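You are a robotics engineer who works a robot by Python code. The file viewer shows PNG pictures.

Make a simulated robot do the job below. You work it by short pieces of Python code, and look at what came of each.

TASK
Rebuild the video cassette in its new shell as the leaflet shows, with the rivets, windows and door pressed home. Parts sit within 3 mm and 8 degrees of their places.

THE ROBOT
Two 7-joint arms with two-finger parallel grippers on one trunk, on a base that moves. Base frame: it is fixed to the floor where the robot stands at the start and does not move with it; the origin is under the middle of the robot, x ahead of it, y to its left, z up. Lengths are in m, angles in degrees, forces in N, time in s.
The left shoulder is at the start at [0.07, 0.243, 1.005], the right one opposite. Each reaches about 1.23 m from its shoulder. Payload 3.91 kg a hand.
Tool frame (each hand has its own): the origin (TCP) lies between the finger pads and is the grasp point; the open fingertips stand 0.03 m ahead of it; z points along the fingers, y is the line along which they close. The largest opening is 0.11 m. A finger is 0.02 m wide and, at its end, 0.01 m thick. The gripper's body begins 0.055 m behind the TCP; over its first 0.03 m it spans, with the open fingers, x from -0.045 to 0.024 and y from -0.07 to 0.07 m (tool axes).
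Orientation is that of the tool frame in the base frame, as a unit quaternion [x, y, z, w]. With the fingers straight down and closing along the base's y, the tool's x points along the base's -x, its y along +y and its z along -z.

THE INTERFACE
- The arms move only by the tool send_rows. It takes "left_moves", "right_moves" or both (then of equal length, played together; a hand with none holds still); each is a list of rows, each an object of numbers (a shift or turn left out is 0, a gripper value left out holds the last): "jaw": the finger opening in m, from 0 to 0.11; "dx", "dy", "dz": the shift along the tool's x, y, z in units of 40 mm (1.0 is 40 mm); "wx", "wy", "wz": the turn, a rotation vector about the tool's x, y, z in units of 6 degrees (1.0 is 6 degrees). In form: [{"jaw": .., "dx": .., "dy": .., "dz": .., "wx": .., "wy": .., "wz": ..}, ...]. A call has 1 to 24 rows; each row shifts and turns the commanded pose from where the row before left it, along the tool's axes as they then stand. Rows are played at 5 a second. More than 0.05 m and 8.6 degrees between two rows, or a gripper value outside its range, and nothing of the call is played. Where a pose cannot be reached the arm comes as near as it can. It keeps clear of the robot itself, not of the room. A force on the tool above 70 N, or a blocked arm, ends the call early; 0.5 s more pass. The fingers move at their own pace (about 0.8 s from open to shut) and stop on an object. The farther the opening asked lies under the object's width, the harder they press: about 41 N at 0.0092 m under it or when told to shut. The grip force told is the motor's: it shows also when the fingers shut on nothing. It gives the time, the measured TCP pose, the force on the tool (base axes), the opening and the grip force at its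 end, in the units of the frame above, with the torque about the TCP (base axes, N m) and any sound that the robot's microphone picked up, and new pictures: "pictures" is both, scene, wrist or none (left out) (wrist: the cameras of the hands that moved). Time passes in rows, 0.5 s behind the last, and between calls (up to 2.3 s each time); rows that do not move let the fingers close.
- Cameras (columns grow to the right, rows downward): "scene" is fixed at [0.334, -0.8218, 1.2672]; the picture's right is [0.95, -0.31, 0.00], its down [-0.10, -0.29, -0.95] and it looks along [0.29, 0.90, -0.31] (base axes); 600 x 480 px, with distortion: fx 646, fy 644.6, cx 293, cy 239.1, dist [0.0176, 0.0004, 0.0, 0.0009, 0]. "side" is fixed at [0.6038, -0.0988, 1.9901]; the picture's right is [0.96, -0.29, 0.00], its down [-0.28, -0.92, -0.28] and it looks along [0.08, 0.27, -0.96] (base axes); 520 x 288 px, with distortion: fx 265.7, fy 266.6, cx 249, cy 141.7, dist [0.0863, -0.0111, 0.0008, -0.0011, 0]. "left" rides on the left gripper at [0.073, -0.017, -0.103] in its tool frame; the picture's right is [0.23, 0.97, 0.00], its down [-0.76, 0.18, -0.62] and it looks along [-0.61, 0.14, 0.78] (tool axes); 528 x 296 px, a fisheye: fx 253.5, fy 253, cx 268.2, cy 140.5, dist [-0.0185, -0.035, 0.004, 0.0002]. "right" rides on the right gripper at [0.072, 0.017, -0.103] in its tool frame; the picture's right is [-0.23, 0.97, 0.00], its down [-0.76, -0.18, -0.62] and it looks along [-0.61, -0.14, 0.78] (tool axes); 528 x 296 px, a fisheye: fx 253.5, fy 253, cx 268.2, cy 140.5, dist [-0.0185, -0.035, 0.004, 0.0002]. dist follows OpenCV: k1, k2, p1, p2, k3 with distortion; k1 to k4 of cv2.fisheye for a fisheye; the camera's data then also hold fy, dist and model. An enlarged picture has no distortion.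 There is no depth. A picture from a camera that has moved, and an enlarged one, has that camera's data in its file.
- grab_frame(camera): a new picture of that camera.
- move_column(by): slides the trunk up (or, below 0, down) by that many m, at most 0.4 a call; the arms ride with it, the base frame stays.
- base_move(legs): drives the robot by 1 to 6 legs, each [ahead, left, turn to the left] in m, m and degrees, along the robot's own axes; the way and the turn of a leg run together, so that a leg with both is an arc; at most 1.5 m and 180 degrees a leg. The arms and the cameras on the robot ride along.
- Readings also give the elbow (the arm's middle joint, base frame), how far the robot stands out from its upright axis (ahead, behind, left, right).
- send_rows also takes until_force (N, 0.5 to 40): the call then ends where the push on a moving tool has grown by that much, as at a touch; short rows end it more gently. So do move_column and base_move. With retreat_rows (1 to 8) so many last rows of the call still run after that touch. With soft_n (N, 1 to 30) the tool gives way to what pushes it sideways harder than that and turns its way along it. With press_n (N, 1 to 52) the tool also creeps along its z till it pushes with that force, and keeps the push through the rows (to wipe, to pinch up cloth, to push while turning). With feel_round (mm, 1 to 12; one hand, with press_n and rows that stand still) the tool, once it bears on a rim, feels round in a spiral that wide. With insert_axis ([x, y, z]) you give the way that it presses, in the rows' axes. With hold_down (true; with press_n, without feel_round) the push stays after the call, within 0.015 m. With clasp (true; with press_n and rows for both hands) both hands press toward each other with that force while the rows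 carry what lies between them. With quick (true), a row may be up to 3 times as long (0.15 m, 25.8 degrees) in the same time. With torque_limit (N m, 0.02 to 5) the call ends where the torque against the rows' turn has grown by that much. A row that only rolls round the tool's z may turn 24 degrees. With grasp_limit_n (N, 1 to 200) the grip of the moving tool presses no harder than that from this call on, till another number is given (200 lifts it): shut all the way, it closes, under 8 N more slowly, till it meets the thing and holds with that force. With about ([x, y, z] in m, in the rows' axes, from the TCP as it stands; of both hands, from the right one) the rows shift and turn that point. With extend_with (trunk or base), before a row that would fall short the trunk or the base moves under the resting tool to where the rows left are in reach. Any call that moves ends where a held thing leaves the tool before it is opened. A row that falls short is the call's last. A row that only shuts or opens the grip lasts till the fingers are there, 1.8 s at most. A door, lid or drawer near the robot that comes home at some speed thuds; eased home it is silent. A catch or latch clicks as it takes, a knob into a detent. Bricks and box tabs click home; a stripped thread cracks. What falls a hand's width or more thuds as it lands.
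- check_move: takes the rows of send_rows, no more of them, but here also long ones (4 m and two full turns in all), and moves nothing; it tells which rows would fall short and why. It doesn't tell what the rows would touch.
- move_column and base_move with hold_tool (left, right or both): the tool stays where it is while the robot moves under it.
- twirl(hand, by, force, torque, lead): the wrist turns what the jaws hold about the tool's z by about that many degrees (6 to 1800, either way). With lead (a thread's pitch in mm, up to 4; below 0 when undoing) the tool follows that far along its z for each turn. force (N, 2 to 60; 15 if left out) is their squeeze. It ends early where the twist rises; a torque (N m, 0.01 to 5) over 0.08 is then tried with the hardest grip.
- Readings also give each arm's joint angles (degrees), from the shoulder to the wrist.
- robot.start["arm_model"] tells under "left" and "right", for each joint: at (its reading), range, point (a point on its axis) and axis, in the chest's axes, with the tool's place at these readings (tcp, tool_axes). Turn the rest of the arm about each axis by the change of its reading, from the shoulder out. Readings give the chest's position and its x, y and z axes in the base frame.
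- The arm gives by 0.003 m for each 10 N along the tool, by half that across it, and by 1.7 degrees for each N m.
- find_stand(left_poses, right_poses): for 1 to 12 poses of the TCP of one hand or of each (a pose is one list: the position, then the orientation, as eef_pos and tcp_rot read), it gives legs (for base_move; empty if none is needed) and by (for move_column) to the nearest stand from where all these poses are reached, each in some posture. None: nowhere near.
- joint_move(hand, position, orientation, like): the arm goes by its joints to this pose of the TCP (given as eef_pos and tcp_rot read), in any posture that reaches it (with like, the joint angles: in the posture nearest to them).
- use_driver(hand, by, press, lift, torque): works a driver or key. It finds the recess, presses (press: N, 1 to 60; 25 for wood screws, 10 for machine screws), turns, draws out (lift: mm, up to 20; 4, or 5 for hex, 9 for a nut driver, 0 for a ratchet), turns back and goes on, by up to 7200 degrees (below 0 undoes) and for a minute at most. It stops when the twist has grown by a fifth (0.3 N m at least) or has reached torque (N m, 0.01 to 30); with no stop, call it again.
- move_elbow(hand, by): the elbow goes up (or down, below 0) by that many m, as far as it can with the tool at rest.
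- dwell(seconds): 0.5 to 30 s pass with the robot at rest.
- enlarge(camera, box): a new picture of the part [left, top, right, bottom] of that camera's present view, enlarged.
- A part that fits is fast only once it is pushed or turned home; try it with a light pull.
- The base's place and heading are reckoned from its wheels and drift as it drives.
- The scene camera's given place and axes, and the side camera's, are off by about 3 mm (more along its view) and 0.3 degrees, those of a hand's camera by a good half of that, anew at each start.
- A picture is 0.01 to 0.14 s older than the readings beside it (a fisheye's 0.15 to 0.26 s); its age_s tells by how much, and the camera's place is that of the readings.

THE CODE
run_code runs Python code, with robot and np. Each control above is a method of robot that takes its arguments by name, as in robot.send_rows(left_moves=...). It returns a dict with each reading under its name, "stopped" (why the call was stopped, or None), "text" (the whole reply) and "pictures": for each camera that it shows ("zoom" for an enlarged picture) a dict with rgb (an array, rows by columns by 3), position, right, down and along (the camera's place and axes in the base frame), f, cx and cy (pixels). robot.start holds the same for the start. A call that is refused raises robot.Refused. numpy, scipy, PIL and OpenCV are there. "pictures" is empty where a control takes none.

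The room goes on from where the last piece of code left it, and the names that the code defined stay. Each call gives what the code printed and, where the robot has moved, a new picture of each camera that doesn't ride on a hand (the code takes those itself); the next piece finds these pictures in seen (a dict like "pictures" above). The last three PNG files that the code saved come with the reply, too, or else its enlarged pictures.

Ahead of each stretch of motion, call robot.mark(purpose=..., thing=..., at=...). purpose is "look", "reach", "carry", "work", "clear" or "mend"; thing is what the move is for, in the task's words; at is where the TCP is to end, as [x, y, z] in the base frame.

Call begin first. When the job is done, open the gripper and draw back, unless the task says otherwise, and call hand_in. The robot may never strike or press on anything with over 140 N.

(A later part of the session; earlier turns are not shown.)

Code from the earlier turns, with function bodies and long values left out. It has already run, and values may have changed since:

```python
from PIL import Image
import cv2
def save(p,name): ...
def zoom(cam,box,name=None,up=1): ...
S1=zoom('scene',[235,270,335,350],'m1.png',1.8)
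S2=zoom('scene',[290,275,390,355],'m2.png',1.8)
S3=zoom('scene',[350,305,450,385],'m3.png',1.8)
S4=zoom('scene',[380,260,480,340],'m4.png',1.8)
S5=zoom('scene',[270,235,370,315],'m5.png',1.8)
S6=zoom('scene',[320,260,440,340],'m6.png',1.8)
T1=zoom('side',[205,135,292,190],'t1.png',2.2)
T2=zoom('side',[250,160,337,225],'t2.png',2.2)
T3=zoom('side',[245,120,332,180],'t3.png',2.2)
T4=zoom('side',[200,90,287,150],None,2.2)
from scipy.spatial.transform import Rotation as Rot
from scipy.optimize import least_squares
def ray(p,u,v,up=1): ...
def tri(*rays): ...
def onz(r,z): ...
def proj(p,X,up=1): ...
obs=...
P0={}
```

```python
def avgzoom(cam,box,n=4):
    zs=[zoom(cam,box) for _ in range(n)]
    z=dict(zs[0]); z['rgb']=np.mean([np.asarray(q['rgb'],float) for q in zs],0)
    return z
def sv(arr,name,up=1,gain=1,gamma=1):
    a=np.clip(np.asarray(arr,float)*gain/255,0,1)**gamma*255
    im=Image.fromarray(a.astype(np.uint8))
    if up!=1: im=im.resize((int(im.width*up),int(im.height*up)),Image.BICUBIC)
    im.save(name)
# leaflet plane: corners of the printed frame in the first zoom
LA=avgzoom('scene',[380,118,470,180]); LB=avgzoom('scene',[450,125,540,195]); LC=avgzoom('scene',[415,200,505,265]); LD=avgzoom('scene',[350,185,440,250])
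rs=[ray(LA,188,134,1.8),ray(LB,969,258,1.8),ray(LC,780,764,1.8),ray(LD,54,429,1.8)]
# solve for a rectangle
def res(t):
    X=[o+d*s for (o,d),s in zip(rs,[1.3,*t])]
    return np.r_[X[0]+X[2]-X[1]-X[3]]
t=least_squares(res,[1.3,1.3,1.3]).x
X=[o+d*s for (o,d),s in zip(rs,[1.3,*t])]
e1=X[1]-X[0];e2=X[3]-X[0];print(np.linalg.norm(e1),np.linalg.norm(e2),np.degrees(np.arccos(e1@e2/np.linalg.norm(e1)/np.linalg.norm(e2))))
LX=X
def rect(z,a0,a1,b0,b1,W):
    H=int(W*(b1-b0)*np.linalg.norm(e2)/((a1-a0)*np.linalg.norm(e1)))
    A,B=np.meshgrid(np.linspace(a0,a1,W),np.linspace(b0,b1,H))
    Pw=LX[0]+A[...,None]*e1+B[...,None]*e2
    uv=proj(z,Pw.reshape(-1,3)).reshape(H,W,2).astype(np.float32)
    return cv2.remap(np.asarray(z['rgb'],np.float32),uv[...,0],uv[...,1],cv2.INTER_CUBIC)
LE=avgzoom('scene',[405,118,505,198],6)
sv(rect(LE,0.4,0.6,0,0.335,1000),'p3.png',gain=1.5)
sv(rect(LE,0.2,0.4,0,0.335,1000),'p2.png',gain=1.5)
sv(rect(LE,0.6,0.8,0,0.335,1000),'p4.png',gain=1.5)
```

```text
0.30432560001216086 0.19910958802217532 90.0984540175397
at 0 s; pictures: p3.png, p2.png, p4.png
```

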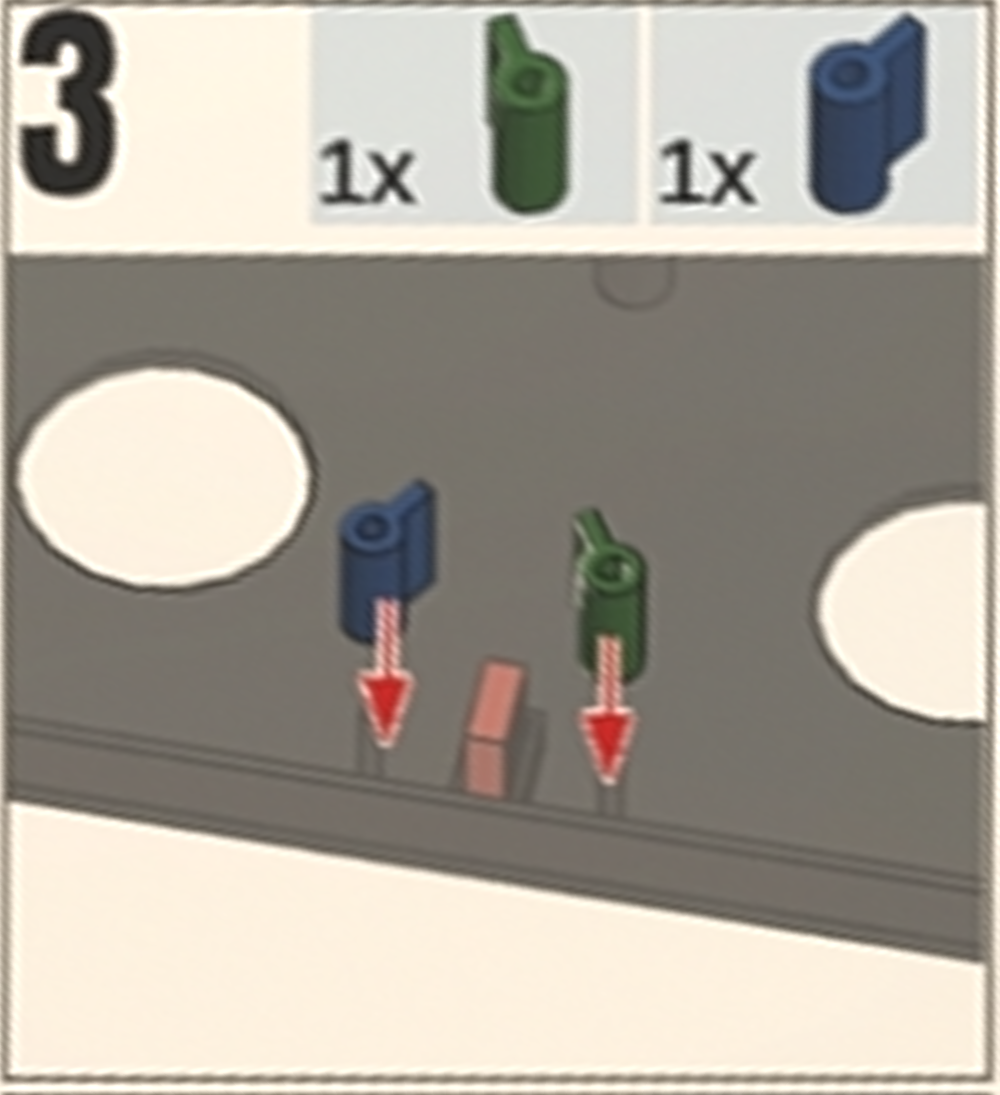

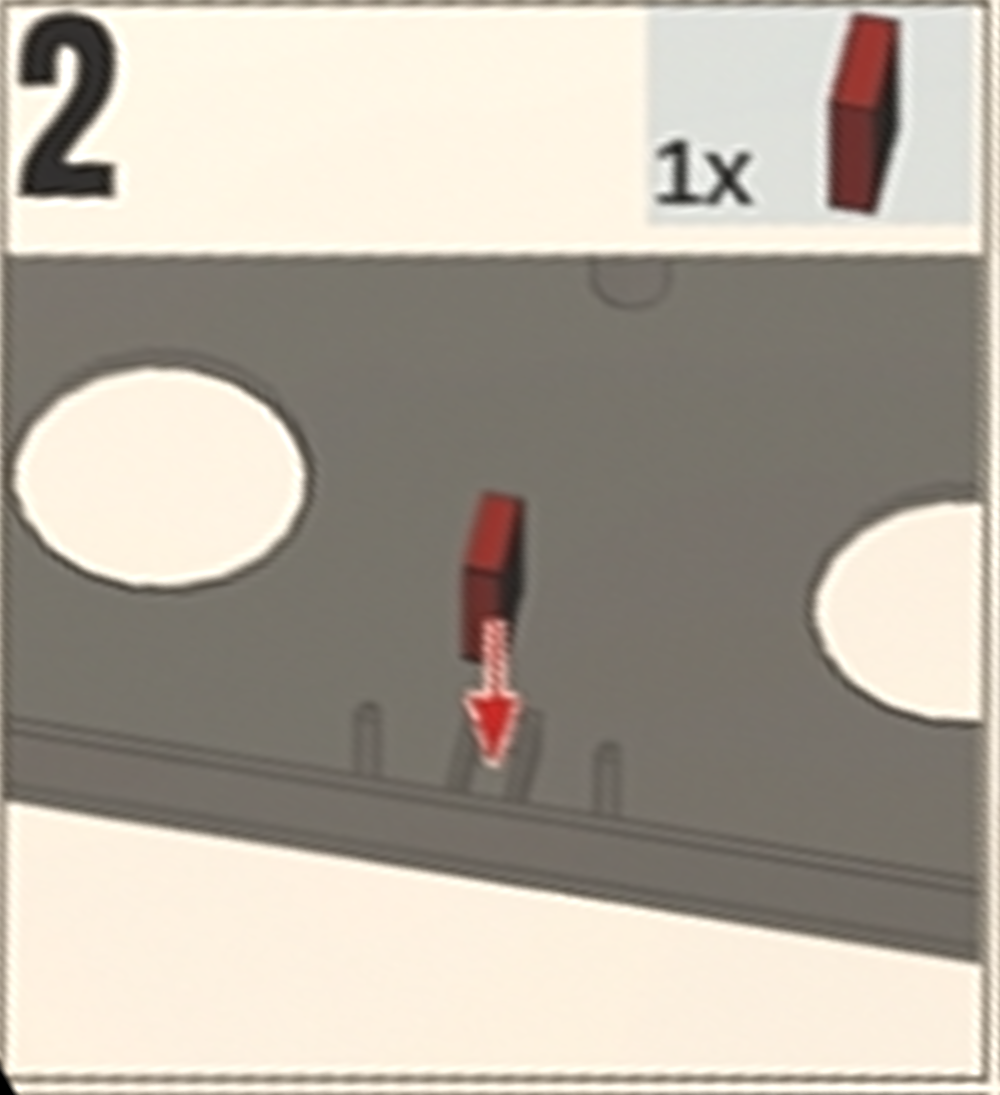

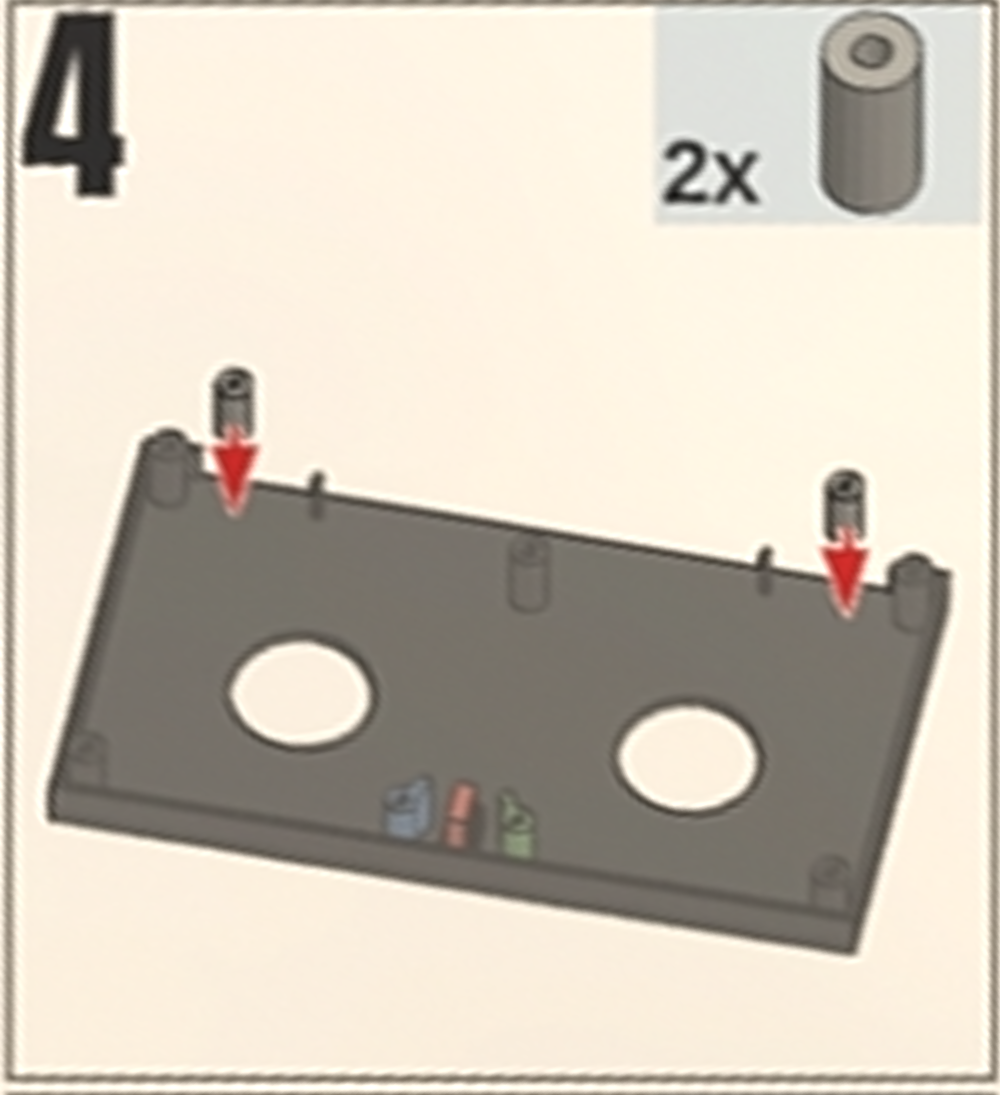

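```python
g=zoom('scene',[215,50,315,135],'g1.png',1.6)
rl=robot.grab_frame(camera='left'); print(rl['text']); pl=rl['pictures']['left']; print({k:v for k,v in pl.items() if k!='rgb'})
sv(pl['rgb'],'wl.png',2)
rr=robot.grab_frame(camera='right'); pr=rr['pictures']['right']; print({k:v for k,v in pr.items() if k!='rgb'})
sv(pr['rgb'],'wr.png',2)
```

```text
taken
{'position': array([0.5818, 0.3418, 1.2313]), 'right': array([-0.2271,  0.9738, -0.0003]), 'down': array([0.762 , 0.1778, 0.6227]), 'along': array([ 0.6065,  0.1412, -0.7824]), 'f': 253.5, 'cx': 268.2, 'cy': 140.5, 'fy': 253.0, 'dist': array([-0.0185, -0.035 ,  0.004 ,  0.0002]), 'model': 'fisheye', 'age_s': 0.214}
{'position': array([ 0.7381, -0.3437,  1.181 ]), 'right': array([0.2272, 0.9738, 0.0001]), 'down': array([ 0.7619, -0.1778,  0.6228]), 'along': array([ 0.6064, -0.1414, -0.7825]), 'f': 253.5, 'cx': 268.2, 'cy': 140.5, 'fy': 253.0, 'dist': array([-0.0185, -0.035 ,  0.004 ,  0.0002]), 'model': 'fisheye', 'age_s': 0.218}
at 0 s; pictures: g1.png, wl.png, wr.png
```

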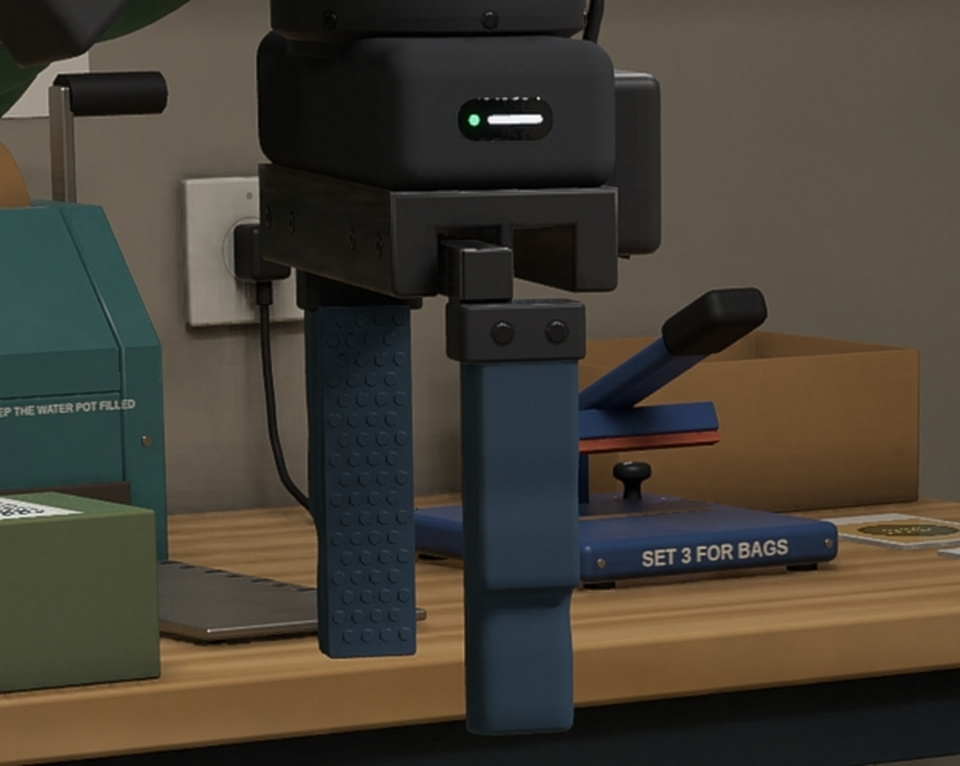

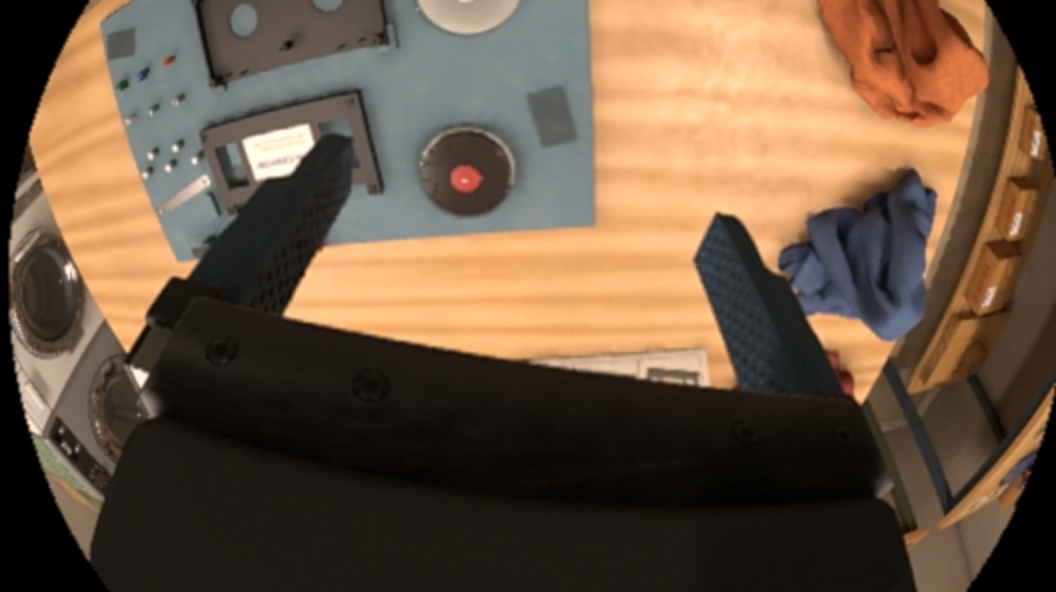

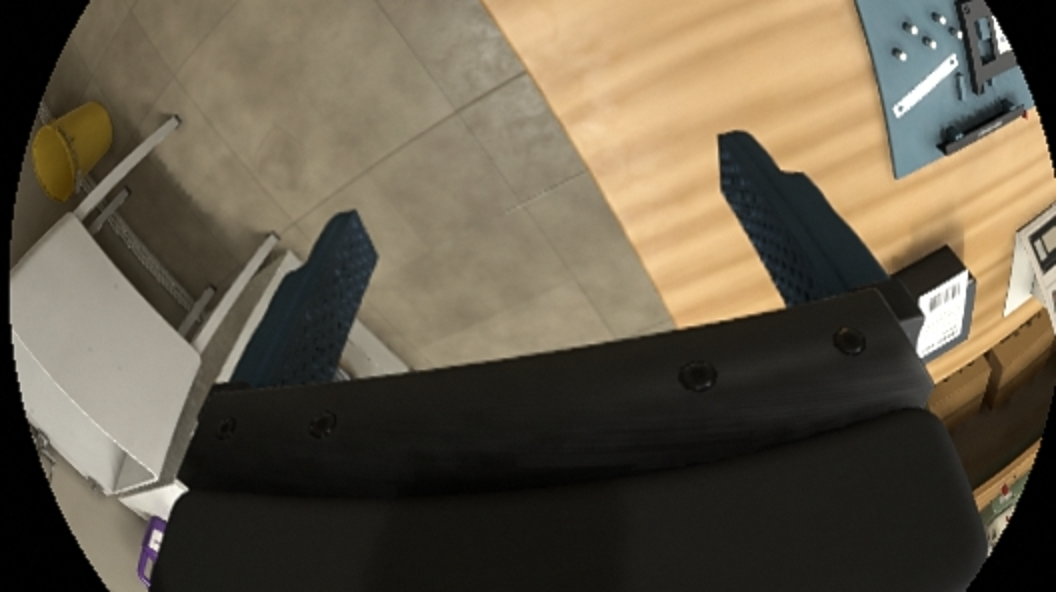

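```python
def info(z): print({k:v for k,v in z.items() if k!='rgb'}, np.shape(z['rgb']))
W1=avgzoom('left',[130,45,218,95],3); info(W1); sv(W1['rgb'],'w1.png',2,gamma=0.6)
W2=avgzoom('left',[320,95,408,145],3); info(W2); sv(W2['rgb'],'w2.png',2,gamma=0.6)
W3=avgzoom('left',[95,0,205,55],3); info(W3); sv(W3['rgb'],'w3.png',2)
```

```text
{'position': array([0.5818, 0.3418, 1.2313]), 'right': array([-0.2271,  0.9738, -0.0003]), 'down': array([0.762 , 0.1778, 0.6227]), 'along': array([ 0.6065,  0.1412, -0.7824]), 'f': 1167.9, 'cx': 765.4, 'cy': 636.6, 'age_s': 0.214} (528, 528, 3)
{'position': array([0.5818, 0.3418, 1.2313]), 'right': array([-0.2271,  0.9738, -0.0003]), 'down': array([0.762 , 0.1778, 0.6227]), 'along': array([ 0.6065,  0.1412, -0.7824]), 'f': 1245.5, 'cx': -258.3, 'cy': 379.5, 'age_s': 0.214} (528, 528, 3)
{'position': array([0.5818, 0.3418, 1.2313]), 'right': array([-0.2271,  0.9738, -0.0003]), 'down': array([0.762 , 0.1778, 0.6227]), 'along': array([ 0.6065,  0.1412, -0.7824]), 'f': 711.8, 'cx': 717.5, 'cy': 683.9, 'age_s': 0.214} (528, 528, 3)
at 0 s; pictures: w1.png, w2.png, w3.png
```

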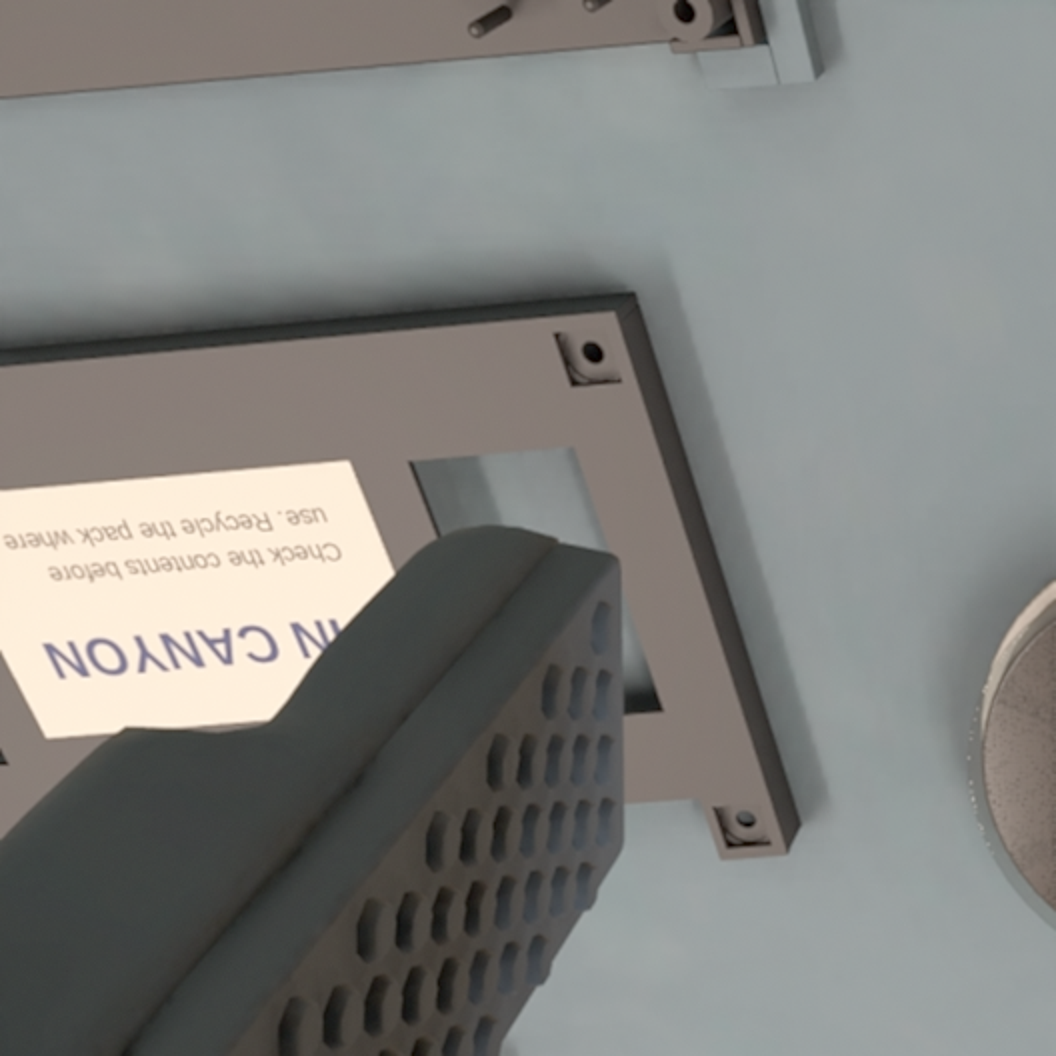

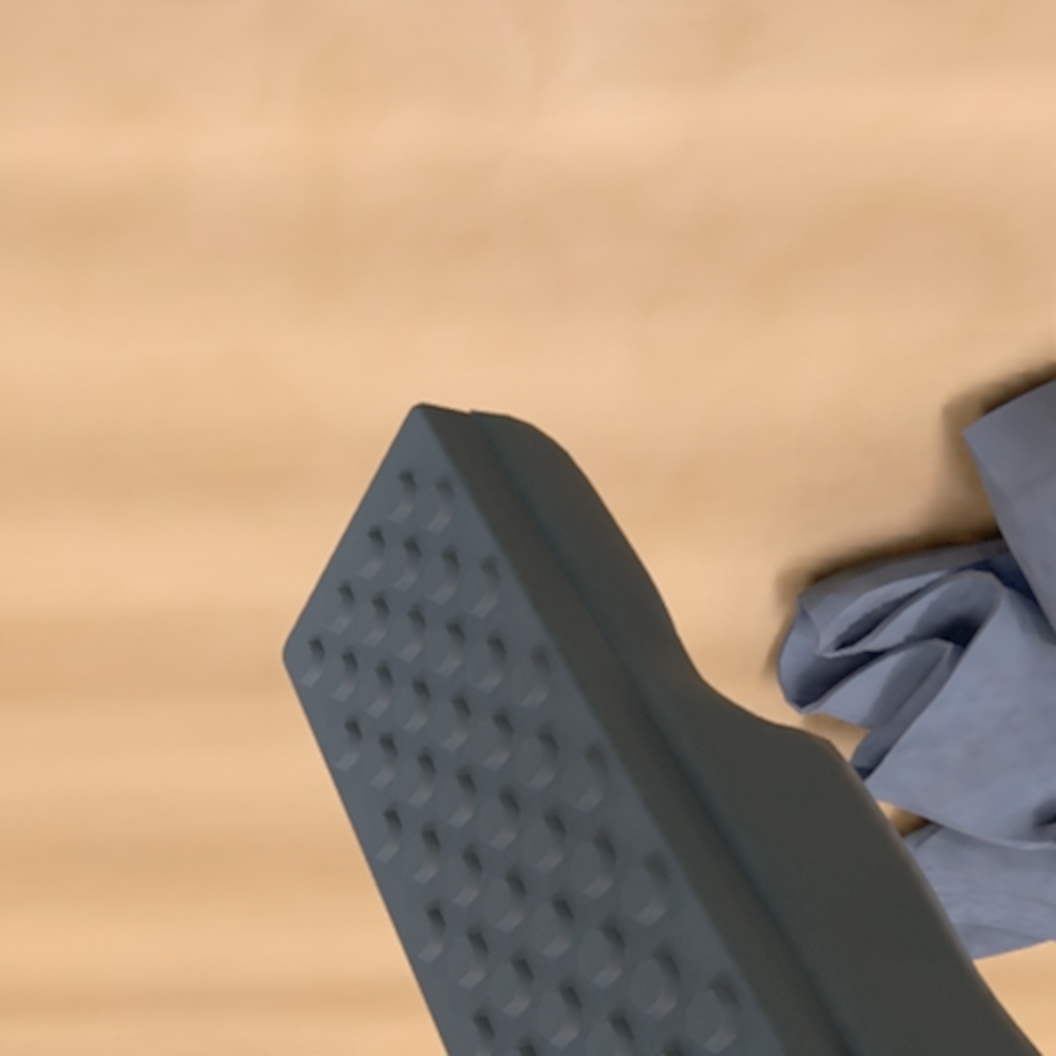

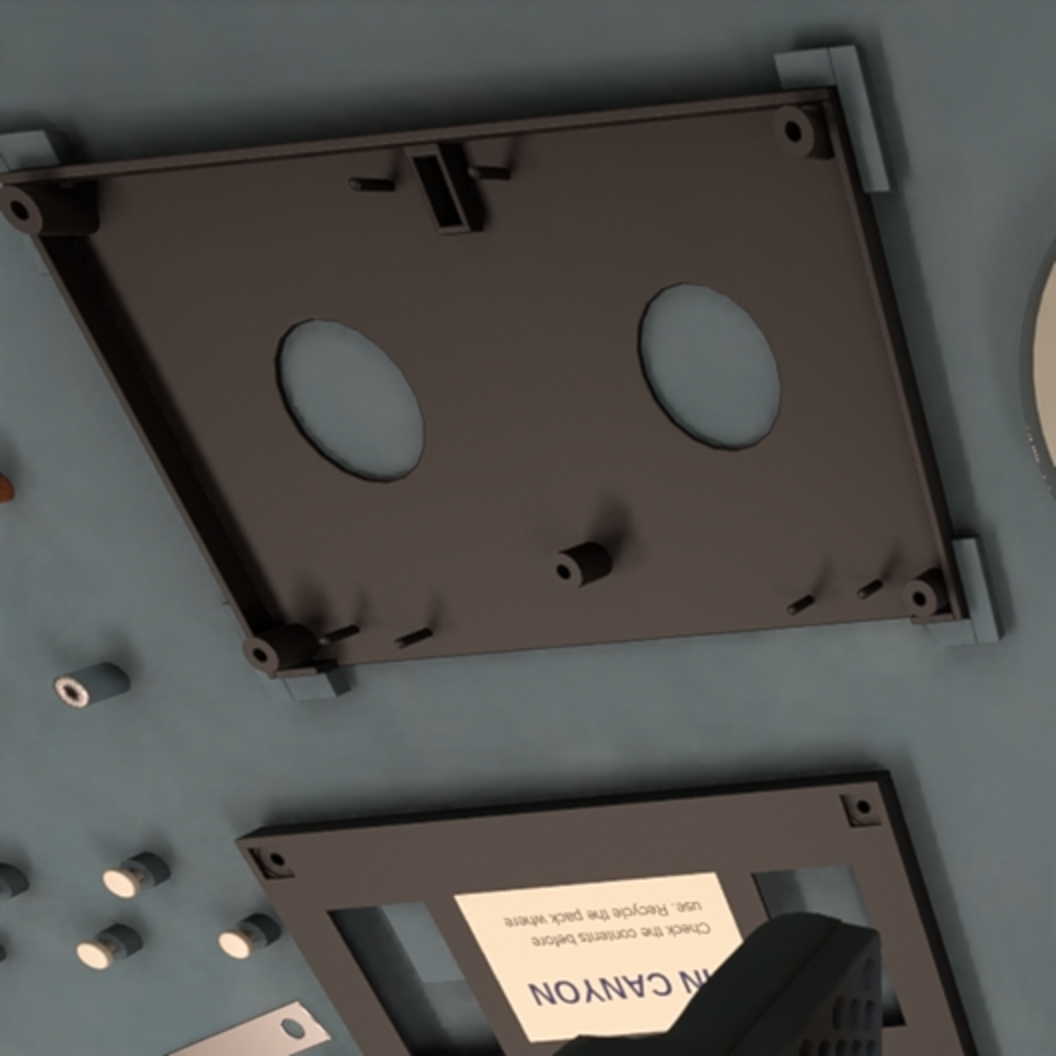

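```python
print(robot.start['left_eef_pos'],robot.start['left_tcp_rot'],robot.start['right_eef_pos'],robot.start['right_tcp_rot'])
BASE={'scene':robot.start['pictures']['scene'],'side':robot.start['pictures']['side'],'left':pl,'right':pr}
SIZE={'scene':(600,480),'side':(520,288),'left':(528,296),'right':(528,296)}
CORR={c:np.zeros(6) for c in BASE}   # translation, rotation in the camera's axes
def campose(p,corr=None):
    R=np.stack([p['right'],p['down'],p['along']],1).astype(float)
    U,_,Vt=np.linalg.svd(R);R=U@Vt
    c=CORR[p['cam']] if corr is None else corr
    return np.array(p['position'],float)+R@c[:3], R@Rot.from_rotvec(c[3:]).as_matrix()
def proj(p,X,up=1,corr=None):
    o,R=campose(p,corr); Y=(np.atleast_2d(X)-o)@R
    u=p['cx']+p['f']*Y[:,0]/Y[:,2]; v=p['cy']+p['f']*Y[:,1]/Y[:,2]
    return np.stack([(u+0.5)*up-0.5,(v+0.5)*up-0.5],-1)
def ray(p,u,v,up=1):
    o,R=campose(p); u=(u+0.5)/up-0.5; v=(v+0.5)/up-0.5
    d=R@np.array([(u-p['cx'])/p['f'],(v-p['cy'])/p['f'],1]); return o,d/np.linalg.norm(d)
for z in (S1,S2,S3,S4,S5,S6): z['cam']='scene'
for z in (T1,T2,T3,T4): z['cam']='side'
for z in (W1,W2,W3): z['cam']='left'
for c in BASE: BASE[c]['cam']=c
def rawpix(p,X):
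    o,R=campose(p); Y=(np.array(X)-o)@R
    if p['cam'] in('left','right'):
        r=np.hypot(Y[0],Y[1]); th=np.arctan2(r,Y[2]); k=p['dist']
        td=th*(1+k[0]*th**2+k[1]*th**4+k[2]*th**6+k[3]*th**8)
        return np.array([p['cx']+p['f']*td*Y[0]/r,p['cy']+p['fy']*td*Y[1]/r])
    x,y=Y[0]/Y[2],Y[1]/Y[2]; k=p['dist']; r2=x*x+y*y; s=1+k[0]*r2+k[1]*r2*r2
    return np.array([p['cx']+p['f']*x*s,p['cy']+p['fy']*y*s])
def refresh(cam):
    p=robot.grab_frame(camera=cam)['pictures'][cam]; p['cam']=cam; BASE[cam]=p; return p
def zat(cam,X,w=None,n=2):
    W,H=SIZE[cam]; u,v=rawpix(BASE[cam],X)
    if w is None: w={'scene':96,'side':84,'left':70,'right':70}[cam]
    h=w*H/W if cam in('scene','side') else w
    l=np.clip(u-w/2,0,W-w);t=np.clip(v-h/2,0,H-h)
    z=avgzoom(cam,[round(l),round(t),round(l+w),round(t+h)],n); z['cam']=cam; return z
A1=zat('left',[0.905,0.17,0.82]);info(A1)
A2=zat('right',[0.905,0.17,0.82]);info(A2)
A3=zat('side',[0.905,0.17,0.82]);info(A3)
sv(A1['rgb'],'a1.png',2,gamma=0.7);sv(A2['rgb'],'a2.png',2,gamma=0.7);sv(A3['rgb'],'a3.png',2,gamma=0.7)
```

```text
[0.6535, 0.3605, 1.1278] [0.0, 1.0, 0.0, 0.0] [0.8099, -0.3611, 1.0781] [-0.001, 1.0, 0.0, 0.001]
{'position': array([0.5818, 0.3418, 1.2313]), 'right': array([-0.2271,  0.9738, -0.0003]), 'down': array([0.762 , 0.1778, 0.6227]), 'along': array([ 0.6065,  0.1412, -0.7824]), 'f': 1436.6, 'cx': 993.1, 'cy': 394.8, 'age_s': 0.214, 'cam': 'left'} (528, 528, 3)
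{'position': array([ 0.7381, -0.3437,  1.181 ]), 'right': array([0.2272, 0.9738, 0.0001]), 'down': array([ 0.7619, -0.1778,  0.6228]), 'along': array([ 0.6064, -0.1414, -0.7825]), 'f': 279.7, 'cx': -72.1, 'cy': 599.8, 'age_s': 0.218, 'cam': 'right'} (528, 528, 3)
{'position': array([ 0.6038, -0.0988,  1.9901]), 'right': array([ 0.9568, -0.2906,  0.    ]), 'down': array([-0.2791, -0.919 , -0.2785]), 'along': array([ 0.0809,  0.2665, -0.9604]), 'f': 1640.6, 'cx': -21.8, 'cy': 151.7, 'age_s': 0.028, 'cam': 'side'} (289, 520, 3)
at 0 s; pictures: a1.png, a2.png, a3.png
```

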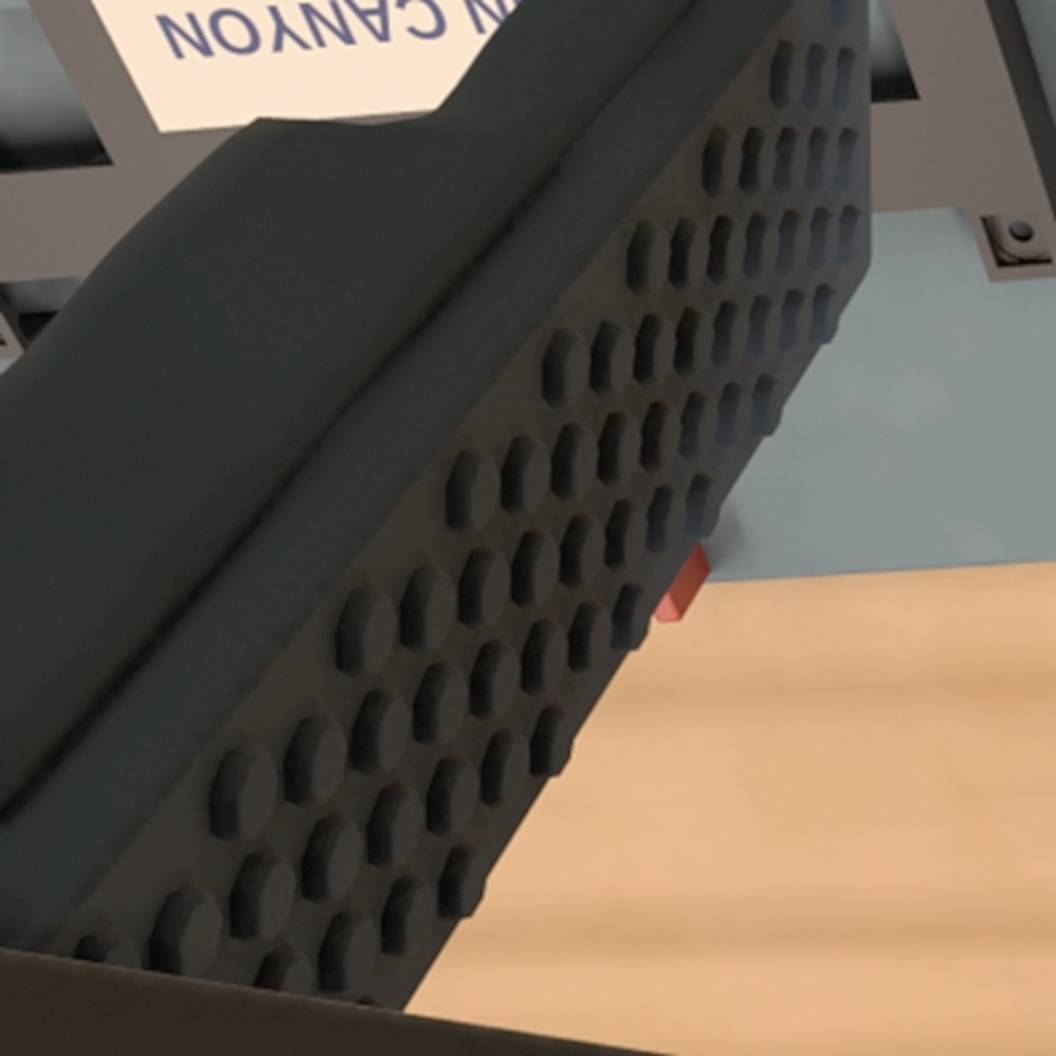

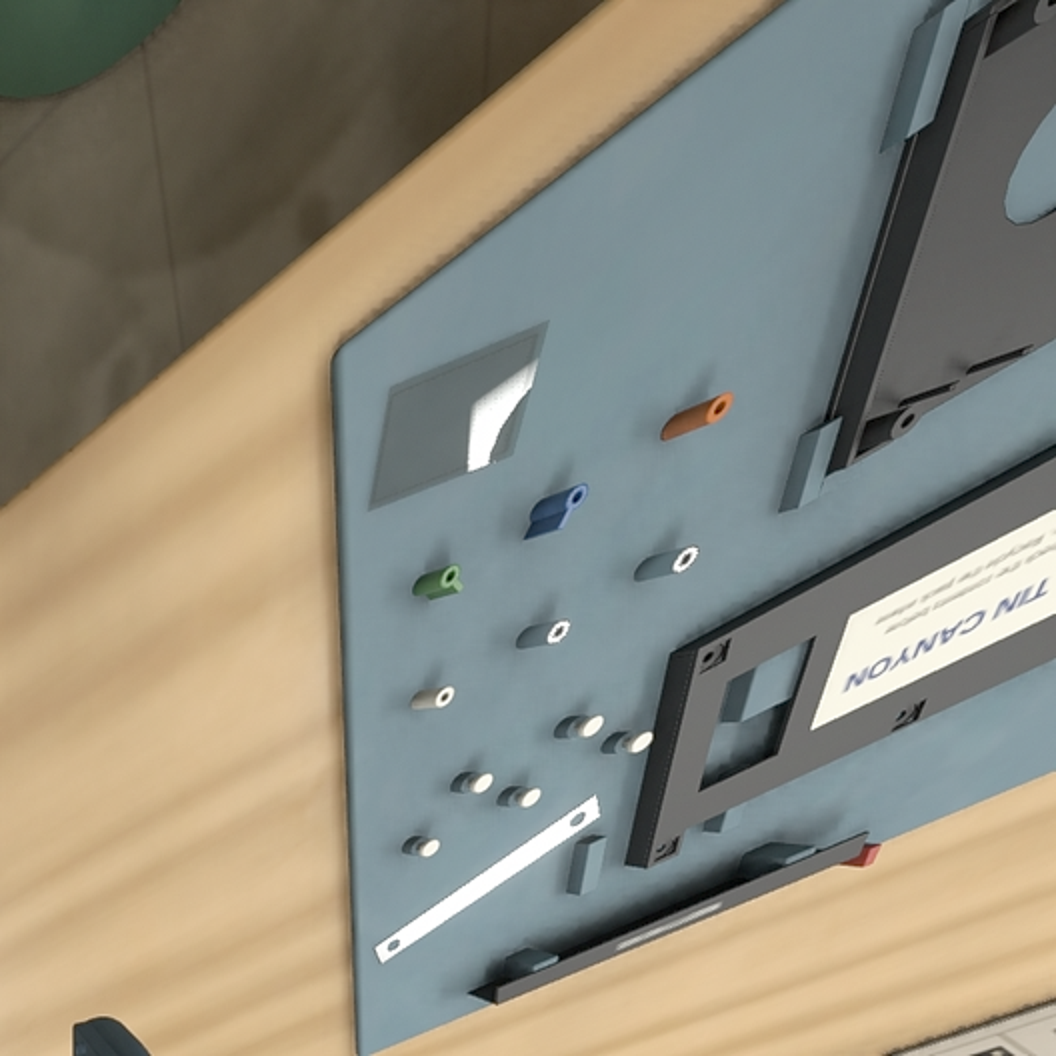

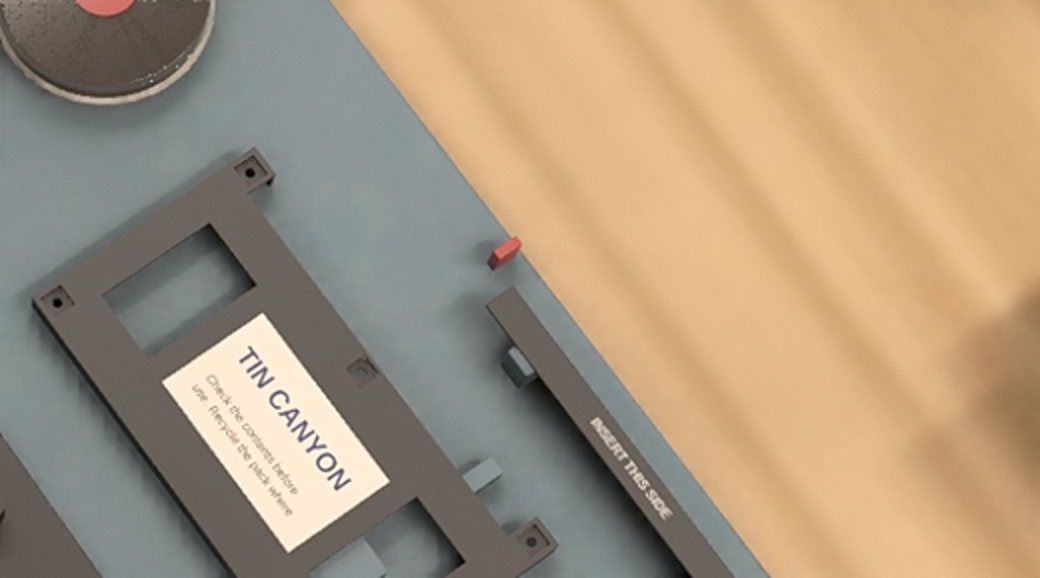

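```python
g['cam']='scene'
def add(name,*o): obs.setdefault(name,[]).extend(o)
for k,uv in dict(post_nl=(793,131),post_fl=(919,598),post_m=(563,571),post_fr=(260,654),post_nr=(19,210),steel1=(72,691),riv2=(120,882),riv1=(235,944),riv3=(93,955),top_nl=(879,783),top_nr=(236,841),sprhole=(293,1027)).items(): add(k,(W3,*uv,2))
for k,uv in dict(orange=(721,407),blue=(577,496),green=(450,577),white=(445,697),steel1=(686,559),steel2=(559,631),riv2=(594,725),riv1=(642,741),riv4=(483,783),riv3=(530,797),riv5=(430,846),post_fr=(904,422),sprhole=(579,817),sprhole2=(393,945),win1a=(548,321),win1d=(391,385),win1c=(369,510),win1b=(513,455)).items(): add(k,(A2,*uv,2))
add('riv5',(T2,631,301,2.2)); add('sprhole2',(T2,738,247,2.2))
add('pinB',(S1,473,396,1.8),(W3,474,172,2)); add('pinG',(S1,571,454,1.8),(W3,354,183,2))
add('pinL1',(S1,704,162,1.8),(W3,862,594,2),(W1,590,5,2)); add('pinL2',(S1,780,194,1.8),(W3,793,610,2),(W1,474,30,2))
add('pinR2',(S2,582,344,1.8),(W3,399,643,2),(A2,1030,350,2)); add('pinR1',(S2,649,388,1.8),(W3,323,639,2),(A2,961,385,2))
obs['pinR2'].pop();obs['pinR1'].pop()
add('lab_nl',(S6,287,343,1.8),(T3,332,297,2.2),(W3,717,873,2),(W1,350,461,2),(A2,850,612,2),(A3,162,381,2))
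obs['lab_nl'].pop(4)
add('lab_nr',(S6,555,468,1.8),(T3,442,444,2.2),(W3,454,895,2),(A2,850,612,2),(A3,289,552,2))
add('lab_fr',(S6,726,412,1.8),(T3,528,383,2.2),(W1,46,738,2),(A2,811,730,2),(A3,390,481,2),(A1,160,132,2))
add('top_nl',(W1,617,311,2)); add('top_fl',(W1,788,853,2))
add('door_nl',(S4,377,209,1.8),(A3,486,307,2),(A2,864,832,2)); add('door_fl',(S4,430,196,1.8),(A3,513,287,2),(A2,868,846,2))
# finger pad corners in the tool frame
def pose(r,h='left'): return np.array(r[h+'_eef_pos'],float),Rot.from_quat(r[h+'_tcp_rot']).as_matrix()
p0,R0=pose(robot.start)
for nm,z,pts in (('W1',W1,[(618,556),(623,846)]),('W2',W2,[(418,402),(282,657)])):
    for uv in pts:
        o,d=ray(z,*uv,2); X=onz((o,d),p0[2]-0.03); print(nm,R0.T@(X-p0))
for uv in [(329,659),(416,655)]:
    o,d=ray(g,*uv,1.6); X=o+d*(p0[1]+0.055-o[1])/d[1]; print('scene',R0.T@(X-p0))
def bundle(sig={'scene':1.0,'side':0.8,'left':1.0,'right':1.0},extra=None,verbose=True):
    names=[k for k in obs if len(obs[k])>=2]; cams=list(CORR)
    x0=np.concatenate([CORR[c] for c in cams]+[tri(*[ray(*a) for a in obs[k]])[0] for k in names])
    def f(x,full=False):
        C={c:x[6*i:6*i+6] for i,c in enumerate(cams)}; P=x[24:].reshape(-1,3); r=[];lab=[]
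        for k,X in zip(names,P):
            for (p,u,v,up) in obs[k]:
                e=(proj(p,X,up,C[p['cam']])[0]-[u,v])/up
                dist=np.linalg.norm(X-p['position']); s=np.hypot(sig[p['cam']],p.get('sig',0)*p['f']/dist)
                r+=list(e/s); lab.append((k,p['cam'],e*dist/p['f']*1000))
        for c in cams:
            s=(0.003,0.005) if c in('scene','side') else (0.0017,0.003)
            r+=list(C[c][:3]/s[0])+list(C[c][3:]/s[1])
        if extra: r+=list(extra(C,dict(zip(names,P))))
        return lab if full else np.array(r)
    s=least_squares(f,x0,x_scale=1e-3,loss='soft_l1',f_scale=2)
    for i,c in enumerate(cams): CORR[c]=s.x[6*i:6*i+6]
    P=dict(zip(names,s.x[24:].reshape(-1,3)))
    if verbose:
        for c in cams: print(c,CORR[c][:3]*1000,np.degrees(CORR[c][3:]))
        for k,c,e in f(s.x,True):
            if np.linalg.norm(e)>0.7: print('  off',k,c,e.round(1))
    return P
P=bundle()
for k in P: print(k,P[k])
```

```text
W1 [ 0.0085 -0.059   0.03  ]
W1 [-0.011  -0.0589  0.03  ]
W2 [0.0086 0.0549 0.03  ]
W2 [-0.0113  0.055   0.03  ]
scene [0.0083 0.055  0.0344]
scene [-0.0112  0.055   0.0343]
scene [ 0.2023 -1.8244 -1.4908] [ 0.0801 -0.1202  0.0506]
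side [1.0424 0.3122 1.2982] [0.0382 0.0529 0.0258]
left [ 0.3562 -0.7698  0.6856] [-0.0786  0.0957  0.0471]
right [ 0.0354  0.4116 -0.626 ] [ 0.0013 -0.0242  0.0701]
  off post_m side [ 0.3 -1.7]
  off post_fr right [ 1.5 -1.6]
  off orange right [-0.6 -0.6]
  off white right [ 0.5 -0.9]
  off green right [ 0.9 -1. ]
  off riv2 right [-0.8 -0.2]
  off riv3 right [ 1.3 -0.5]
  off riv4 right [ 0.6 -0.9]
  off sprhole right [-0.8  1.2]
  off win1d right [-1.1  2. ]
  off top_nl side [-0.3 -0.8]
  off riv5 right [0.1 1. ]
  off lab_nr right [-0.2  2.8]
  off lab_fr right [-0.8 -0.8]
  off door_nl right [ 4.1 -2. ]
  off door_fl right [-11.4   8.8]
post_nl [0.5962 0.2062 0.8303]
post_fl [0.6807 0.2328 0.8303]
post_m [0.6944 0.1465 0.8304]
post_fr [0.7323 0.0686 0.8301]
post_nr [0.6476 0.0418 0.8302]
holeL [0.6463 0.1789 0.8127]
holeR [0.673  0.0934 0.8126]
orange [0.7121 0.0013 0.8263]
steel1 [0.755  0.0149 0.8259]
steel2 [ 0.7678 -0.0258  0.8258]
white [ 0.7805 -0.0668  0.8259]
blue [ 0.7248 -0.0397  0.8262]
green [ 0.7378 -0.0803  0.8259]
riv1 [0.8214 0.0357 0.8243]
riv2 [0.8089 0.0089 0.8242]
riv3 [ 0.8346 -0.006   0.8242]
riv4 [ 0.8221 -0.033   0.8243]
red [0.9047 0.1846 0.8267]
sprhole [0.855  0.036  0.8113]
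win1a [ 0.6734 -0.0618  0.8126]
win1b [ 0.7058 -0.06    0.8126]
win1c [ 0.7087 -0.1122  0.8123]
win1d [ 0.6763 -0.1147  0.8127]
top_nl [0.732  0.2198 0.8217]
top_nr [0.7897 0.0431 0.822 ]
top_fr [0.8869 0.0751 0.8216]
top_fl [0.8292 0.2514 0.8223]
riv5 [ 0.8479 -0.0477  0.8233]
sprhole2 [ 0.9049 -0.0386  0.8097]
pinB [0.619  0.1371 0.8264]
pinG [0.6269 0.1114 0.8265]
pinL1 [0.6842 0.2178 0.8268]
pinL2 [0.6918 0.2003 0.8267]
pinR2 [0.7226 0.1016 0.8268]
pinR1 [0.7261 0.0828 0.8269]
lab_nl [0.768  0.1746 0.8226]
lab_nr [0.7918 0.1005 0.823 ]
lab_fr [0.8355 0.1148 0.8231]
door_nl [0.889  0.1647 0.8325]
door_fl [0.9008 0.169  0.8324]
at 0 s; pictures: none, as the robot has not moved
```

```python
obs['door_nl'].pop();obs['door_fl'].pop();obs['lab_nr'].pop(3)
P=bundle(verbose=False)
def Ryaw(deg): return Rot.from_euler('z',deg,degrees=True).as_matrix()@np.diag([-1.,1,-1])
def yawof(R): return np.degrees(np.arctan2(-R[0,1],R[1,1]))
def rows_from(p,R,poses):
    rows=[]
    for q in poses:
        d=R.T@(q[0]-p)/0.04; w=Rot.from_matrix(R.T@q[1]).as_rotvec(degrees=True)/6
        row=dict(dx=d[0],dy=d[1],dz=d[2],wx=w[0],wy=w[1],wz=w[2]); row={k:float(v) for k,v in row.items()}
        if len(q)>2 and q[2] is not None: row['jaw']=float(q[2])
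        rows.append(row); p,R=q[0],q[1]
    return rows
def rounded(pts,rad):
    pts=[np.array(p,float) for p in pts]; out=[pts[0]]
    for i in range(1,len(pts)-1):
        a,b,c=pts[i-1],pts[i],pts[i+1]; la,lc=np.linalg.norm(b-a),np.linalg.norm(c-b)
        if la<1e-6 or lc<1e-6: continue
        ra=min(rad,la*0.5); rc=min(rad,lc*0.5); A=b+(a-b)/la*ra; C=b+(c-b)/lc*rc
        for t in np.linspace(0,1,12): out.append((1-t)**2*A+2*t*(1-t)*b+t*t*C)
    out.append(pts[-1]); return np.array(out)
def plan(p,R,pts,R1=None,jaw=None,vmax=0.036,wmax=7.5,rad=0.03,turn=(0,1),jaw_at=0.0,acc=0.009,j0=None):
    c=rounded([p]+list(pts),rad); s=np.r_[0,np.cumsum(np.linalg.norm(np.diff(c,axis=0),axis=1))]; L=max(s[-1],1e-9)
    rv=np.zeros(3) if R1 is None else Rot.from_matrix(R.T@R1).as_rotvec(); ang=np.degrees(np.linalg.norm(rv))
    # speed limit along the way, eased at both ends
    ss=np.linspace(0,L,400); fr=np.clip((ss/L-turn[0])/(turn[1]-turn[0]),0,1)
    dw=np.gradient(fr*ang,ss); v=np.minimum(vmax,wmax/np.maximum(dw,1e-9))
    v=np.minimum(v,np.sqrt(2*acc*np.minimum(ss,L-ss))+acc*0.15)
    t=np.r_[0,np.cumsum(np.diff(ss)/(0.5*(v[1:]+v[:-1])))]; N=max(1,int(np.ceil(t[-1])))
    out=[]
    for k in range(1,N+1):
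        sk=np.interp(k*t[-1]/N,t,ss); f=np.interp(sk,ss,fr)
        out.append((np.array([np.interp(sk,s,c[:,i]) for i in range(3)]),R@Rot.from_rotvec(rv*f).as_matrix(),jaw if (jaw is not None and sk/L>=jaw_at) else None))
    return out
CMD={h:pose(robot.start,h) for h in('left','right')}; LAST=robot.start; LOG=[]
def report(r,h='left'):
    p,R=pose(r,h); tilt=np.degrees(R[:2,2])
    print('t',r['time'],'stop',r['stopped'],'| tcp',p,'tip z %.4f'%(p[2]-0.03),'yaw %.1f'%yawof(R),'tilt',tilt.round(2),'| -cmd',((p-CMD[h][0])*1000).round(1),'| F',r[h+'_ft_force'],'jaw',r[h+'_grip_width'],r[h+'_gripper_force'])
    for l in r['text'].split('\n'):
        if not any(l.startswith(k) for k in('time','left_','right_','trunk','robot x','stands','chest')): print('   ',l)
def play(poses,h='left',**kw):
    global LAST
    for i in range(0,len(poses),24):
        part=poses[i:i+24]
        r=robot.send_rows(**{h+'_moves':rows_from(*CMD[h],part)},**kw); LAST=r
        CMD[h]=(part[-1][0].copy(),part[-1][1].copy()); LOG.append((CMD[h],r)); report(r,h)
        if r['stopped'] or 'press_n' in kw: CMD[h]=pose(r,h); break
    return r
def go(pts,yaw=None,h='left',kw={},**k):
    R1=None if yaw is None else (Ryaw(yaw) if np.isscalar(yaw) else yaw)
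    return play(plan(*CMD[h],pts,R1,**k),h,**kw)
tests=[(np.array([0.908,0.186,0.90]),Ryaw(17)),(np.array([0.908,0.186,0.85]),Ryaw(17)),(np.array([0.623,0.124,0.855]),Ryaw(17)),(np.array([0.725,-0.04,0.85]),Ryaw(-40)),(np.array([0.738,-0.08,0.85]),Ryaw(75)),(np.array([0.62,0.12,0.855]),Ryaw(68)),(np.array([0.76,0.0,0.85]),Ryaw(-73)),(np.array([0.684,0.218,0.85]),Ryaw(-73)),(np.array([0.88,0.0,0.84]),Ryaw(-55))]
r=robot.check_move(left_moves=rows_from(*CMD['left'],tests)); print(r['text'])
```

```text
every row is in reach
at 0 s; pictures: scene, side
```

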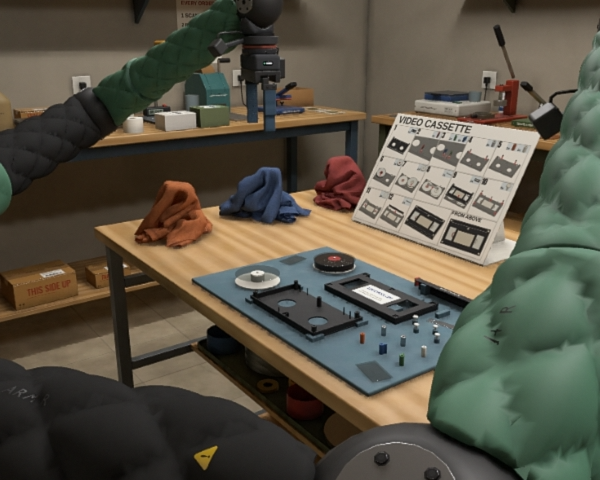

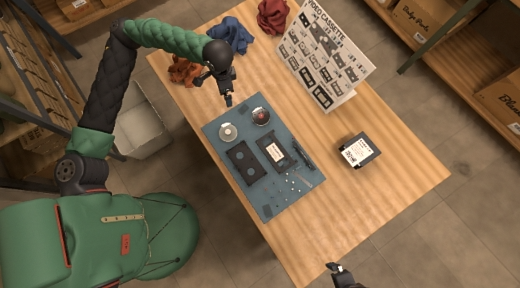

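```python
u=np.array([np.cos(np.radians(15)),np.sin(np.radians(15)),0])
tgt=P['red']+0.003*u; tgt[2]=0.890
robot.mark(purpose='reach',thing='red lever',at=[tgt[0],tgt[1],0.85])
r=go([tgt+[0,0,0.07],tgt],yaw=15,jaw=0.024,rad=0.08)
print(r['text'])
p=refresh('left'); pm,Rm=pose(r); print('cam in tool',Rm.T@(p['position']-pm),'vs cmd',CMD['left'][1].T@(p['position']-CMD['left'][0]))
sv(p['rgb'],'w.png',2)
B1=zat('left',P['red']+[0,0,0.004]); sv(B1['rgb'],'b1.png',2,gamma=0.7)
B2=zat('scene',P['red']+[0,0,0.02]); sv(B2['rgb'],'b2.png',2,gamma=0.7)
```

```text
t 4.0 stop None | tcp [0.9075 0.1841 0.8902] tip z 0.8602 yaw 14.8 tilt [0.11 0.01] | -cmd [-0.1 -1.   0.2] | F [-0.2, 1.6, -0.9] jaw 0.0237 0.1
    left joints allow a turn about the tool's z of: [230.0, -110.0]
time: 4.0
left_eef_pos: [0.9075, 0.1841, 0.8902]
left_tcp_rot: [-0.129, 0.992, 0.0, 0.001]
left_ft_force: [-0.2, 1.6, -0.9]
left_wrist_torque: [0.03, 0.03, -0.01]
left_grip_width: 0.0237
left_gripper_force: 0.1
left_joint angles: [98.9, 35.3, -94.7, 82.5, 96.6, -90.8, 61.8]
left_elbow: [0.5284, 0.5257, 1.071]
right_eef_pos: [0.8101, -0.3616, 1.0778]
right_tcp_rot: [-0.001, 1.0, 0.0, 0.0]
right_ft_force: [-0.2, 0.7, -0.3]
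right_wrist_torque: [-0.03, -0.01, 0.02]
right_grip_width: 0.1101
right_gripper_force: 0.2
right_joint angles: [95.9, 50.1, -68.7, 90.6, -85.9, 115.4, -137.9]
right_elbow: [0.4382, -0.6338, 1.0603]
left joints allow a turn about the tool's z of: [230.0, -110.0]
trunk travel left (down, up): [-0.45, 0.49]
robot x, y, heading: [0.0006, -0.0039, 0.2]
stands out: [0.964, 0.27, 0.611, 0.73]
chest position: [0.0108, -0.0004, 1.0061]
chest axes: [[0.9999, 0.0, -0.0109], [0.0, 1.0, 0.0011], [0.0109, -0.0011, 0.9999]]
cam in tool [ 0.0729 -0.0188 -0.1045] vs cmd [ 0.0736 -0.0196 -0.1046]
at 4 s; pictures: scene, side, w.png, b1.png, b2.png
```

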